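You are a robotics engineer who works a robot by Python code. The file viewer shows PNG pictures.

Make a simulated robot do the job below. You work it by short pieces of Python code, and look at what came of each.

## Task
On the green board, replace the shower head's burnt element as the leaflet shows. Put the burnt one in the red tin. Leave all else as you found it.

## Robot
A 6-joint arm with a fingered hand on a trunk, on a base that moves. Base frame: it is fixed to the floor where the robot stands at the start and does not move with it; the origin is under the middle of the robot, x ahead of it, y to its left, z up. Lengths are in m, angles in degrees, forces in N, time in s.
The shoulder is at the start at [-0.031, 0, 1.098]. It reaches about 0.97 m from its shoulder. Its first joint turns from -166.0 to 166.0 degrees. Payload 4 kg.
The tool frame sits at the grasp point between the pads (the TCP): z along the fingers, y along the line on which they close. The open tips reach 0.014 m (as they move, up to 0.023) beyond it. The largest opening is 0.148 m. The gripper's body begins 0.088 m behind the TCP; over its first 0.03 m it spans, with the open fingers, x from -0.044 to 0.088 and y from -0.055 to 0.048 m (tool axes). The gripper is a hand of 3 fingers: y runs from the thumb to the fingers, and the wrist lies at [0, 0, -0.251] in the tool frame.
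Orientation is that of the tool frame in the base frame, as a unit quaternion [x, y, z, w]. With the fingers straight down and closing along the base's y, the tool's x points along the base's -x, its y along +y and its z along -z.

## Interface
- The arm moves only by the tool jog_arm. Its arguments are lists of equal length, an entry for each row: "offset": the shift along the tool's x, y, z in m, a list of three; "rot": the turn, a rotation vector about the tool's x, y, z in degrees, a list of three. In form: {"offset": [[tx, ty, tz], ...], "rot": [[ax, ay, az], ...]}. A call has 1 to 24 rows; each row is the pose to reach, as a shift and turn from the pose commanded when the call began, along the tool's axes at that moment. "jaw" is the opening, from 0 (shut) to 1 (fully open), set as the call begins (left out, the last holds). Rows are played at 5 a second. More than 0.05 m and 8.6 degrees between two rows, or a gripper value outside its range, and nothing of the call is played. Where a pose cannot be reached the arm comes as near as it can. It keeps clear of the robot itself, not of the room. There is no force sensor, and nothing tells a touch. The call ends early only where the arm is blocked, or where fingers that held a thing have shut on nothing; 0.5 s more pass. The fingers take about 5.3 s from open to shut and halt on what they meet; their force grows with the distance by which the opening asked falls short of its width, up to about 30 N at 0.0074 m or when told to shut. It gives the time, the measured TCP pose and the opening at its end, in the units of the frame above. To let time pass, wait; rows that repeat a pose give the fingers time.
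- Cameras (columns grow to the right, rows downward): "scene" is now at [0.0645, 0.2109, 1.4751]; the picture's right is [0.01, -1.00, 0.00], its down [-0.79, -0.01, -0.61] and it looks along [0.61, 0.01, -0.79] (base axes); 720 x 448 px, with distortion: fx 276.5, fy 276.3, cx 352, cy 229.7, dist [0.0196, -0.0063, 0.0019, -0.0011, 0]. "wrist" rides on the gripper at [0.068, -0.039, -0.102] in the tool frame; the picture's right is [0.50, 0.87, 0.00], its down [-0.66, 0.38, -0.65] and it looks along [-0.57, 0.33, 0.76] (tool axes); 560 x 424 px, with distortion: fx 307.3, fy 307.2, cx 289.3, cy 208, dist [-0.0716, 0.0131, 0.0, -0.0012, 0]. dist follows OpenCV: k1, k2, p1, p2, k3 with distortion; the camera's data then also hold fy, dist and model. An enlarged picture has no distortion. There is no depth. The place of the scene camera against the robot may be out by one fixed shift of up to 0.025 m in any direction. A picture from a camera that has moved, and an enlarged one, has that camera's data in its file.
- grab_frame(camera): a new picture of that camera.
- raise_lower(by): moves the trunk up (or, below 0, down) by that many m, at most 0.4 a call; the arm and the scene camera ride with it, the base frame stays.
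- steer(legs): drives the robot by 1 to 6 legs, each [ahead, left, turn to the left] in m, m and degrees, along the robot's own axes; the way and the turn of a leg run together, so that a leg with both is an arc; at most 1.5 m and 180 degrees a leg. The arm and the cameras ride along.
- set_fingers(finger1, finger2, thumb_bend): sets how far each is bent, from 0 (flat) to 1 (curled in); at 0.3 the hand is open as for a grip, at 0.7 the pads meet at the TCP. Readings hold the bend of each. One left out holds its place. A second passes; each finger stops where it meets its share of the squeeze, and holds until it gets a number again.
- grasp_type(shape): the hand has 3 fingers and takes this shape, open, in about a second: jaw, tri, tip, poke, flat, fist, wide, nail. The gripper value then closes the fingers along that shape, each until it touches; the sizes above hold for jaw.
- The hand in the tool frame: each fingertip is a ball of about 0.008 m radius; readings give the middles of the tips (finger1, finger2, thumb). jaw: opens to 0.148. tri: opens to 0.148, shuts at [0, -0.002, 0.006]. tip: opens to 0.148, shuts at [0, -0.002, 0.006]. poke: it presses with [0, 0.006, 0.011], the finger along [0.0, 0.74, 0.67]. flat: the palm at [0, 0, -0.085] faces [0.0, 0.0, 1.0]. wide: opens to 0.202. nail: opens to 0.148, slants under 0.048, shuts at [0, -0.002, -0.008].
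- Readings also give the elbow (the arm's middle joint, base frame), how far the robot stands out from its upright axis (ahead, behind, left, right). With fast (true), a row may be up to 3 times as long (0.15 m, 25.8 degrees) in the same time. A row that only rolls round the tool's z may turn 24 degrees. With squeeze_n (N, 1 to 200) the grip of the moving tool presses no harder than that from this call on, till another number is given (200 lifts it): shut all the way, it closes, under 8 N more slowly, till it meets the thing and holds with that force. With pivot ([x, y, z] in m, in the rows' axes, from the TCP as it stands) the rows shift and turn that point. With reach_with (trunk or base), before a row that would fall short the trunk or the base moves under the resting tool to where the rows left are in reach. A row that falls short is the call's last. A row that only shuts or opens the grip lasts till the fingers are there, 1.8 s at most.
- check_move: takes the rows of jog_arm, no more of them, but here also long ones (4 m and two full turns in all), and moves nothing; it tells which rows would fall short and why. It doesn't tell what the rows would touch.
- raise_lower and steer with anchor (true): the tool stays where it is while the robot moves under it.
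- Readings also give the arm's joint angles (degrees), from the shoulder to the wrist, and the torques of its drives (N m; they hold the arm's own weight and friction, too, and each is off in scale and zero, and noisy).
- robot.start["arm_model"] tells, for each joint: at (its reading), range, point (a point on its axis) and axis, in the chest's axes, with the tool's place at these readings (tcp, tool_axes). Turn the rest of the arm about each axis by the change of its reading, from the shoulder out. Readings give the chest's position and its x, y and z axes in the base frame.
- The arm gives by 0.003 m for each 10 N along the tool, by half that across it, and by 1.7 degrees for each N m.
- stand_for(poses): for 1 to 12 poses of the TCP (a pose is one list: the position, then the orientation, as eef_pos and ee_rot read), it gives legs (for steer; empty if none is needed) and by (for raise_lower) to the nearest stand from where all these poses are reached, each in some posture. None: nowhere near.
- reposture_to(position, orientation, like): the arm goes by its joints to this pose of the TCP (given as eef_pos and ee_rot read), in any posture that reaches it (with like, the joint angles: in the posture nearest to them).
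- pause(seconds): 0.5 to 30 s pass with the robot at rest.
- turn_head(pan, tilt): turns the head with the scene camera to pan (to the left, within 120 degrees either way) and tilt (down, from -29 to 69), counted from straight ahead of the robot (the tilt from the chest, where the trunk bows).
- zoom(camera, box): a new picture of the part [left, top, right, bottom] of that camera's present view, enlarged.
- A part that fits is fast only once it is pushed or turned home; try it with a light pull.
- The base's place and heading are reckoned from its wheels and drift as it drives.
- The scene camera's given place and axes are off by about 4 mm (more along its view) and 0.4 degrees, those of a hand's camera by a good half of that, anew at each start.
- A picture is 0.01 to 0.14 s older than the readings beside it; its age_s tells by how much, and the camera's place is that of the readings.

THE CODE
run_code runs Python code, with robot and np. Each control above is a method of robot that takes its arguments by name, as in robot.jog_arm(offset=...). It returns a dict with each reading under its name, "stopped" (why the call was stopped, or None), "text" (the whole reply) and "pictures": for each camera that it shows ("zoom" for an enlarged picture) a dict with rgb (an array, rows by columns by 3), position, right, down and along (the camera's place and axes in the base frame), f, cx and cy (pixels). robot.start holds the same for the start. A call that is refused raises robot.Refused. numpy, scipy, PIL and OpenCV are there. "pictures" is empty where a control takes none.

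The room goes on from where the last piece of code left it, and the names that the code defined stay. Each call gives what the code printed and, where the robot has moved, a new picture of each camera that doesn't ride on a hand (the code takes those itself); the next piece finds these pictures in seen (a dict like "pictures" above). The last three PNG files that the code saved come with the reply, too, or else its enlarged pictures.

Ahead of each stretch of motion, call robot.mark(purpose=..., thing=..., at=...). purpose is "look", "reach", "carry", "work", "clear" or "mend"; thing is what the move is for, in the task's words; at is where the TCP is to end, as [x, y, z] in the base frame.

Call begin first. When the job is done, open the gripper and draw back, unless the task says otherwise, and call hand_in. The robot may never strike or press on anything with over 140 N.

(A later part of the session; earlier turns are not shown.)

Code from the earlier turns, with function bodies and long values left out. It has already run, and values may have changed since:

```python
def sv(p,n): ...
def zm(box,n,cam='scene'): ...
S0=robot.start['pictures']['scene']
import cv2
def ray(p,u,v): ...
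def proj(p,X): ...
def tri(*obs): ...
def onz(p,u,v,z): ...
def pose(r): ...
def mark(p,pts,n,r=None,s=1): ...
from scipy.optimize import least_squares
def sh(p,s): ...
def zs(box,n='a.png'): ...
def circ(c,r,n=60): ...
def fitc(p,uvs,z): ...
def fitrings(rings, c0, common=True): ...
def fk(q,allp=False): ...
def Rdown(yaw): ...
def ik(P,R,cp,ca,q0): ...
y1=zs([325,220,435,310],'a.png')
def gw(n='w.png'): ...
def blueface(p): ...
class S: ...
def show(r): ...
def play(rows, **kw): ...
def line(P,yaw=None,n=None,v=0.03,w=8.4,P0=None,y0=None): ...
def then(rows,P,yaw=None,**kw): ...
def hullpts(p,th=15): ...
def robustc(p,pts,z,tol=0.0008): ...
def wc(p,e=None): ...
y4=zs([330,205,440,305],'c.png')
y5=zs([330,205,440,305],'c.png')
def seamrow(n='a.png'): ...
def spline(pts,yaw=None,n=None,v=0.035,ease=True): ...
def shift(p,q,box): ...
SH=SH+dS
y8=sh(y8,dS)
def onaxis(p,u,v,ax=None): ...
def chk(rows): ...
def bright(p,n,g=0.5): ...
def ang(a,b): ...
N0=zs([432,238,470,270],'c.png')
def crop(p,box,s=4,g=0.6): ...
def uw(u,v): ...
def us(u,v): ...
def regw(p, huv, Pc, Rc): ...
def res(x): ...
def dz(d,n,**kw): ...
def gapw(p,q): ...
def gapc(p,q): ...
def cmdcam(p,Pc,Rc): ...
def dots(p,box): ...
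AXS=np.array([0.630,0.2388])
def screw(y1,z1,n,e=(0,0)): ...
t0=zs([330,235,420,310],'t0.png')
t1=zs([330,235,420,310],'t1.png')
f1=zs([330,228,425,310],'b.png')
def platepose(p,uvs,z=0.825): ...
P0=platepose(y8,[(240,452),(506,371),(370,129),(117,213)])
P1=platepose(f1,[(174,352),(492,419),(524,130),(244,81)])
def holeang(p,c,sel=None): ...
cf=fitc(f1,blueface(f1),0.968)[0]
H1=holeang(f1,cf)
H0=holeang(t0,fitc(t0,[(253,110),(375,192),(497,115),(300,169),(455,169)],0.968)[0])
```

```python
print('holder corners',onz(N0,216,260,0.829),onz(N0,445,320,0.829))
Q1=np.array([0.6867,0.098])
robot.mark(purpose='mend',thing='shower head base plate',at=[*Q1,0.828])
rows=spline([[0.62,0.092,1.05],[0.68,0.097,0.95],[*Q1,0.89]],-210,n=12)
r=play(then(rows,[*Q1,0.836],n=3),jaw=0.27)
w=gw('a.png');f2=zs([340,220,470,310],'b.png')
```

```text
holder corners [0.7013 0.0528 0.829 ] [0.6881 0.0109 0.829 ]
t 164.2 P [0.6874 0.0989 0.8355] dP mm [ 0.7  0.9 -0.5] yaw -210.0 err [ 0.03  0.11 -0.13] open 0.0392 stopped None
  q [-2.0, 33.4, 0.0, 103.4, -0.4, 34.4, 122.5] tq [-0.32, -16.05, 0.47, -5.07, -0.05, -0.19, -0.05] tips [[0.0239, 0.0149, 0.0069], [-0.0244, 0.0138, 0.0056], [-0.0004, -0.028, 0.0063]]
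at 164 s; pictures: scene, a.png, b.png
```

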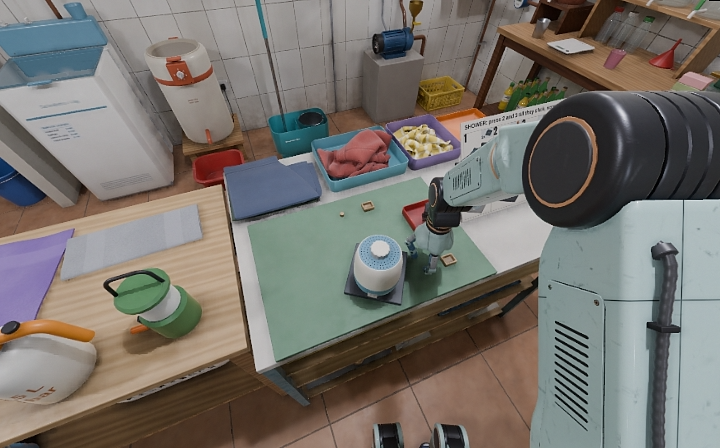

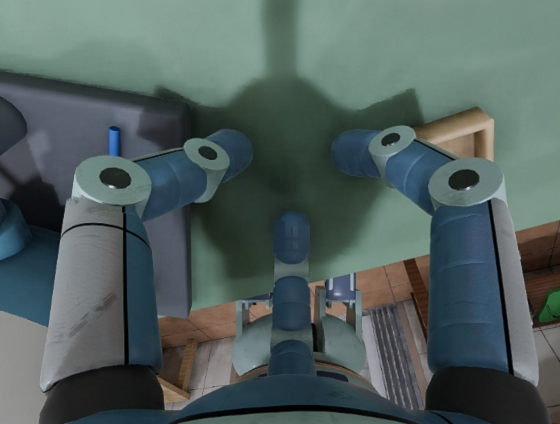

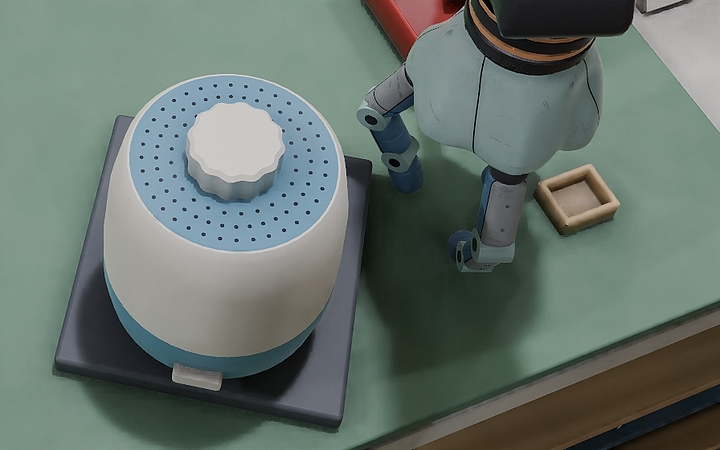

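```python
print(tri((wc(w),186,110),(f2,370,162)),onz(wc(w),186,110,0.824))
d1=np.array([np.cos(np.radians(62)),np.sin(np.radians(62))])
Q2=Q1+[0.002,0.010]+0.040*d1
robot.mark(purpose='mend',thing='shower head base plate',at=[*Q2,0.828])
rows=line([*(Q1+[0.001,0.004]),0.828],n=2);rows=then(rows,[*(Q1+[0.002,0.010]),0.828],n=1);rows=then(rows,[*Q2,0.828],n=6)
r=play(rows)
w=gw('a.png');f3=zs([320,215,450,310],'b.png')
```

```text
(array([0.7172, 0.1406, 0.822 ]), [0.0023, 0.0023]) [0.717  0.1378 0.824 ]
t 166.5 P [0.707  0.1411 0.8306] dP mm [-0.5 -2.2  2.6] yaw -210.0 err [ 0.22 -0.06 -0.13] open 0.04 stopped None
  q [-6.6, 36.4, 0.0, 98.2, -1.3, 36.5, 127.9] tq [-4.21, -14.23, 0.63, -5.83, 0.91, -1.12, -0.04] tips [[0.0239, 0.0149, 0.0069], [-0.0244, 0.0138, 0.0056], [-0.0004, -0.028, 0.0063]]
at 166 s; pictures: scene, a.png, b.png
```

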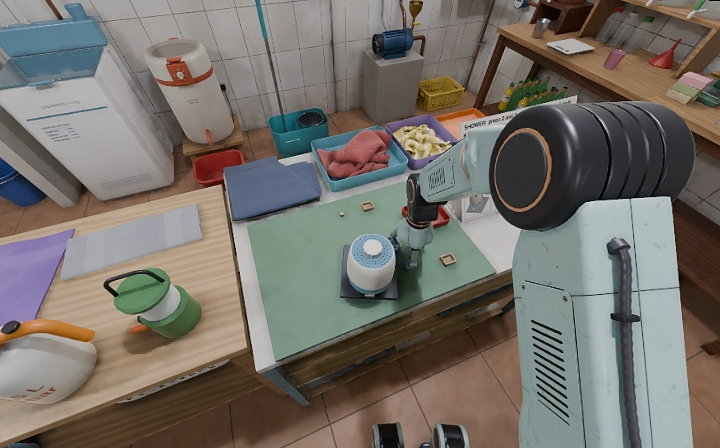

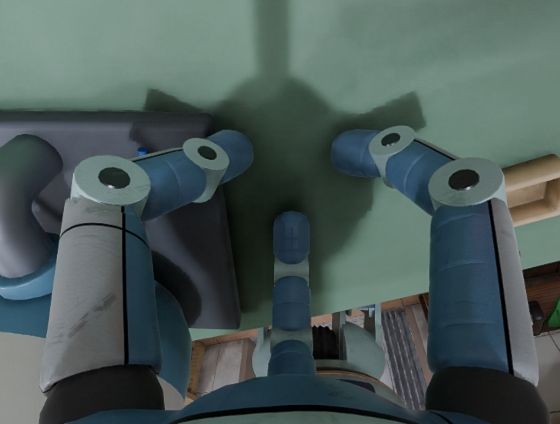

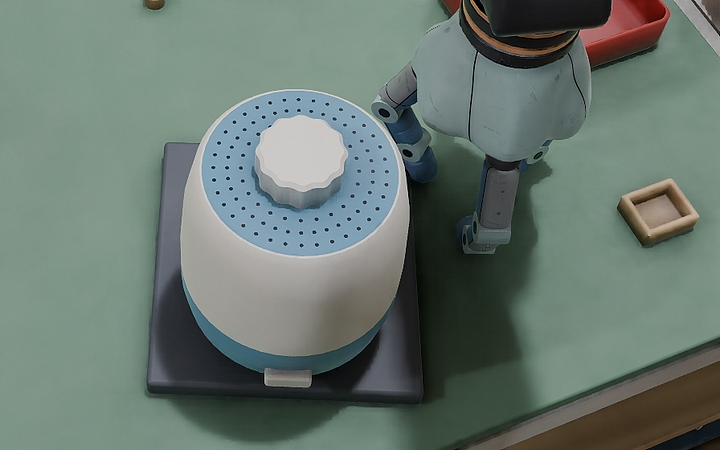

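```python
def pp3(p,NL,NR,FL,z=0.825):
    a,b,c=[onz(p,*uv,z)[:2] for uv in (NL,NR,FL)];d=c-a;l=a-b
    return (b+c)/2,round(np.degrees(np.arctan2(d[1]-l[0],d[0]+l[1])),1),a,b,c
print(pp3(f3,(146,385),(424,396),(164,142)),fitc(f3,[(202,165),(398,170),(300,90),(300,256)],0.968))
```

```text
(array([0.659, 0.25 ]), np.float64(-1.8), array([0.5831, 0.326 ]), array([0.5785, 0.179 ]), array([0.7395, 0.3211])) (array([0.6267, 0.2511]), np.float64(0.045749890727827945))
at 166 s; pictures: none, as the robot has not moved
```

```python
d1=np.array([np.cos(np.radians(69)),np.sin(np.radians(69))])
Q3=Q2+0.043*d1
robot.mark(purpose='mend',thing='shower head base plate',at=[*Q3,0.828])
r=play(line([*Q3,0.828],n=6))
w=gw('a.png');f4=zs([315,215,445,310],'b.png')
```

```text
t 168.2 P [0.7241 0.1807 0.8281] dP mm [ 1.2 -2.8  0.1] yaw -210.0 err [ 0.19 -0.17 -0.38] open 0.0408 stopped None
  q [-10.6, 38.9, 0.0, 93.0, -2.3, 39.3, 132.7] tq [-5.06, -15.49, 0.3, -6.8, 0.76, -0.32, -0.08] tips [[0.0239, 0.0149, 0.0069], [-0.0244, 0.0138, 0.0056], [0.0003, -0.029, 0.0061]]
at 168 s; pictures: scene, a.png, b.png
```

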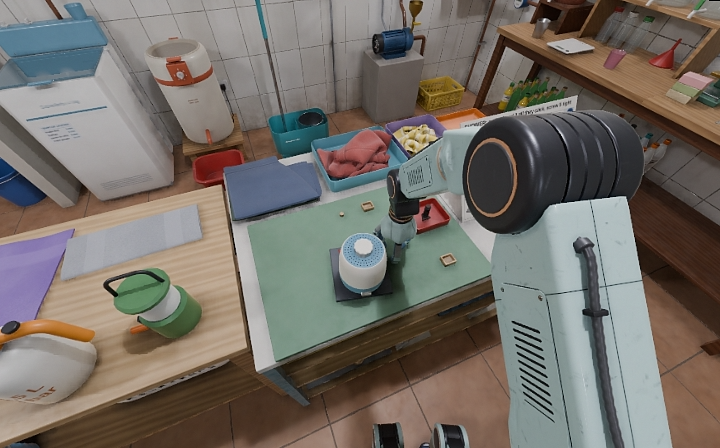

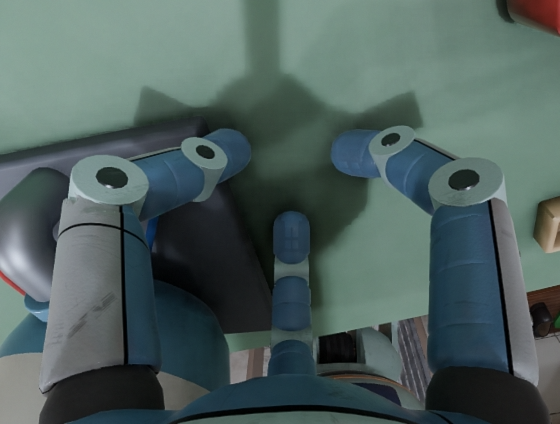

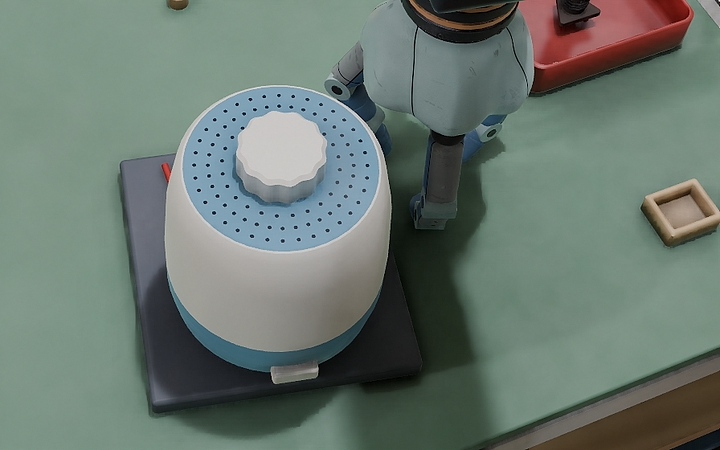

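```python
pc=pp3(f4,(151,405),(424,364),(119,161));print(pc)
print('neighbour table',tri((sh(S0,SH+[0.007,0.003,0]),238,272),(sh(seen['scene'],SH),247,345)))
a=np.radians(pc[1]);u=np.array([np.cos(a),np.sin(a)]);n=np.array([-u[1],u[0]])
tip0=pc[2]+0.016*u+0.024*n;G1=tip0+0.0635*np.array([0.087,0.996]);print(tip0,G1)
chk([([0.67,0.27,1.035],-180),([0.60,0.39,1.01],-150),([*G1,0.93],-125),([*G1,0.828],-125),([G1[0]-0.01,G1[1]-0.05,0.828],-125)])
```

```text
(array([0.6611, 0.2758]), np.float64(9.7), array([0.572 , 0.3353]), array([0.5968, 0.19  ]), array([0.7254, 0.3616]))
neighbour table (array([0.4854, 0.5568, 0.7506]), [0.0001, 0.0001])
[0.5837 0.3617] [0.5892 0.4249]
every row is in reach
fingertips at the last pose, as now bent (base frame): [[0.605, 0.387, 0.822], [0.578, 0.348, 0.822], [0.556, 0.392, 0.822]]
at 168 s; pictures: scene
```

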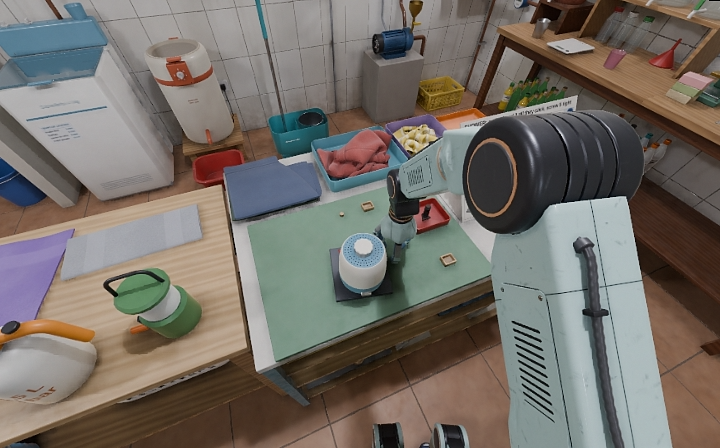

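```python
robot.mark(purpose='mend',thing='shower head base plate',at=[*G1,0.828])
r=play(then(line([Q3[0],Q3[1]-0.012,0.838],n=1),[Q3[0],Q3[1]-0.012,0.96],n=4))
rows=spline([[0.715,0.19,1.02],[0.665,0.28,1.04],[0.603,0.395,1.01],[*G1,0.93]],-125,n=12)
r=play(then(rows,[*G1,0.836],n=4),jaw=0.75)
w=gw('a.png');f5=zs([270,225,410,335],'b.png')
```

```text
t 169.7 P [0.7228 0.1715 0.96  ] dP mm [-0.1  0.   0. ] yaw -210.0 err [ 0.11 -0.03 -0.02] open 0.0407 stopped None
  q [-10.0, 26.3, 0.0, 90.9, -1.8, 54.0, 131.1] tq [-1.19, -15.47, 0.59, -8.04, -0.09, 0.01, 0.05] tips [[0.0239, 0.0149, 0.0069], [-0.0244, 0.0138, 0.0056], [-0.0007, -0.028, 0.0054]]
t 173.2 P [0.5891 0.4256 0.8364] dP mm [-0.1  0.7  0.4] yaw -125.0 err [ 0.    0.   -0.23] open 0.1083 stopped None
  q [-40.5, 38.3, 0.0, 96.9, -9.3, 38.3, 82.9] tq [-1.74, -16.69, 0.59, -5.98, -0.13, -0.16, 0.03] tips [[0.0553, 0.032, 0.0059], [-0.0548, 0.032, 0.005], [0.0005, -0.063, 0.0065]]
at 173 s; pictures: scene, a.png, b.png
```

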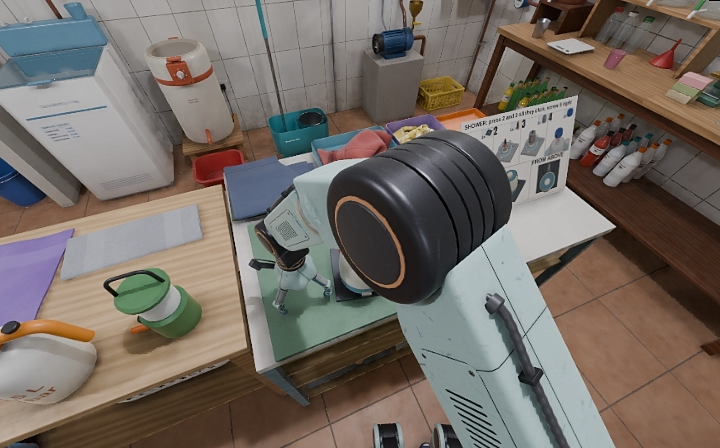

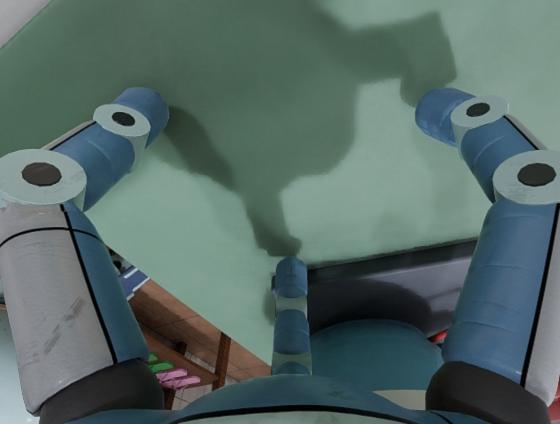

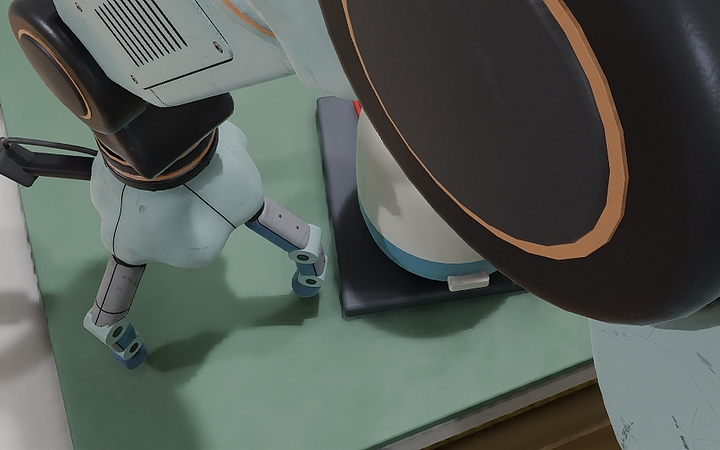

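```python
G2=G1-0.013*n;G3=G2+[-0.012,-0.048]
robot.mark(purpose='mend',thing='shower head base plate',at=[*G3,0.828])
rows=line([*(G1-0.005*n),0.828],n=2);rows=then(rows,[*G2,0.828],n=1);rows=then(rows,[*G3,0.828],n=7)
r=play(rows)
w=gw('a.png');f6=zs([330,205,440,305],'b.png');sv(y4,'c.png')
```

```text
t 175.7 P [0.5792 0.368  0.828 ] dP mm [-0.2  3.9  0. ] yaw -125.0 err [ 0.26  0.   -0.08] open 0.1124 stopped None
  q [-35.8, 34.3, 0.0, 107.0, -9.6, 31.6, 78.8] tq [1.47, -14.58, 0.66, -4.07, -0.84, 1.05, -0.15] tips [[0.0553, 0.032, 0.0059], [-0.0583, 0.033, 0.0058], [0.0005, -0.063, 0.0065]]
at 176 s; pictures: scene, a.png, b.png, c.png
```

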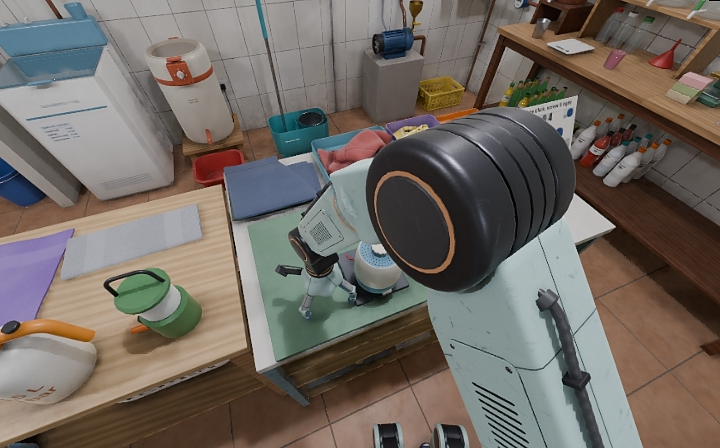

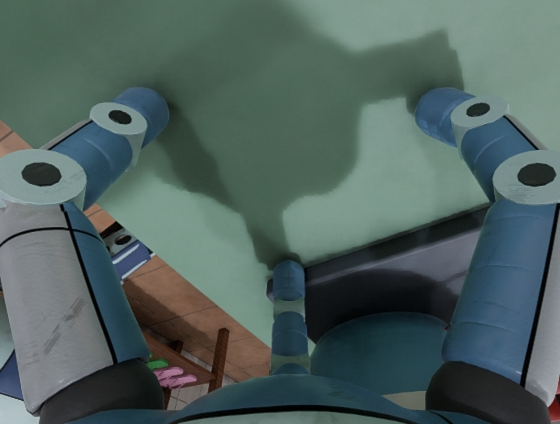

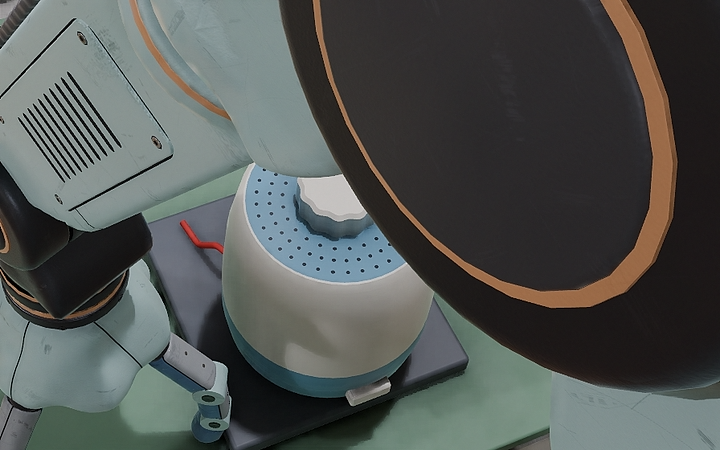

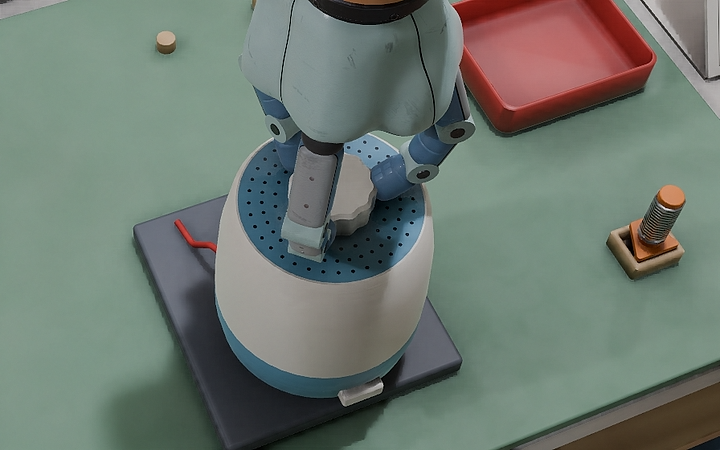

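```python
robot.mark(purpose='clear',thing='shower head',at=[0.55,0.07,1.10])
rows=line([G3[0],G3[1]+0.018,0.84],n=1);rows=then(rows,[G3[0]+0.005,G3[1]+0.022,0.96],n=4)
P_=S.P;S.P=rows[-1][0];rows+=spline([[0.595,0.365,1.03],[0.595,0.25,1.08],[0.55,0.07,1.10]],v=0.035);S.P=P_
r=play(rows)
zs([240,170,510,370],'a.png');f7=zs([325,220,435,310],'b.png');print(seamrow('c.png'))
cf=fitc(f7,blueface(f7),0.968)[0];H=holeang(f7,cf);print(H[0],np.degrees(np.angle(np.exp(36j*np.radians(H[4])).mean()))/36)
print('vs start',shift(y1,f7,(125,160,215,300)),shift(y1,f7,(440,280,510,360)),shift(y1,f7,(200,370,290,440)))
```

```text
t 179.6 P [0.5498 0.0691 1.0998] dP mm [-0.2 -0.9 -0.2] yaw -125.0 err [ 0.26 -0.25  0.03] open 0.1127 stopped None
  q [2.1, -8.3, 0.0, 116.3, 0.6, 63.1, 32.7] tq [-0.52, -7.04, 0.68, -8.46, -0.05, 0.1, 0.02] tips [[0.054, 0.0322, 0.0069], [-0.0544, 0.0323, 0.0056], [-0.0005, -0.0639, 0.0059]]
(np.float64(275.27), np.float64(0.8927))
[0.6302 0.2351] 3.328257881371913
vs start [5.59 1.45] [ 6.38 -0.14] [6.96 1.14]
at 180 s; pictures: scene, a.png, b.png, c.png
```

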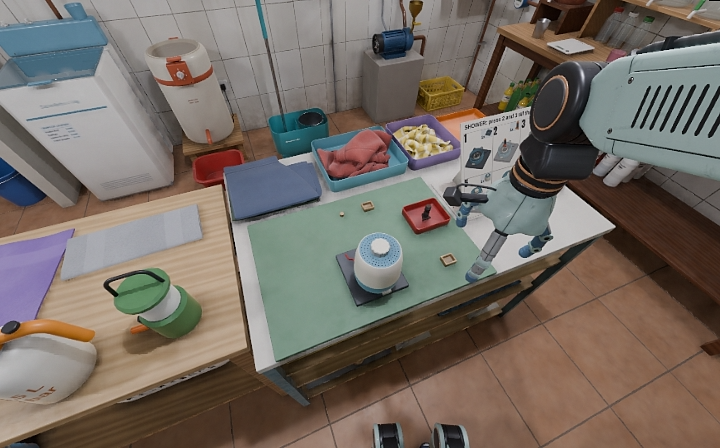

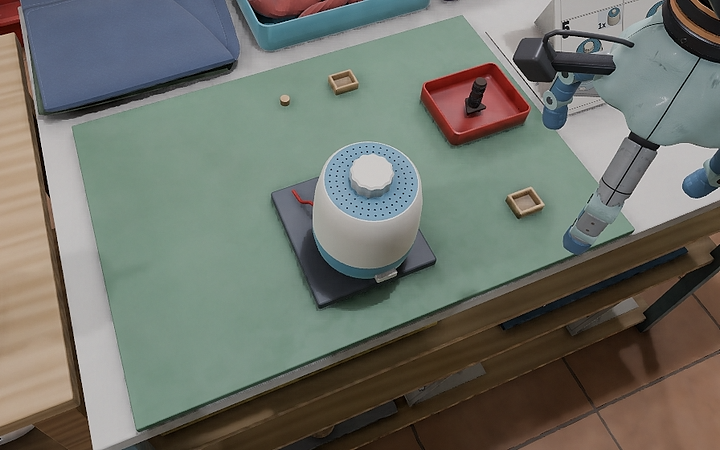

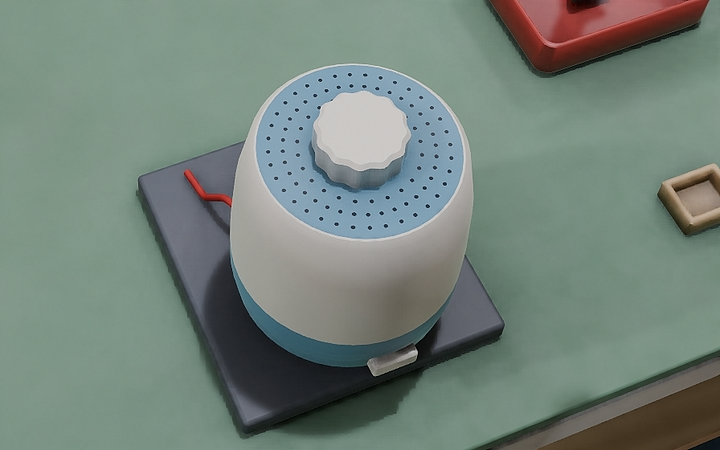

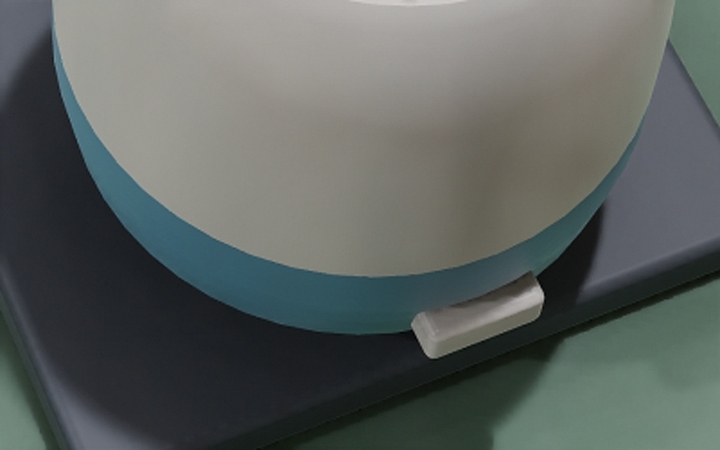

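Request:
hand_in()

```text
Handed in.
```

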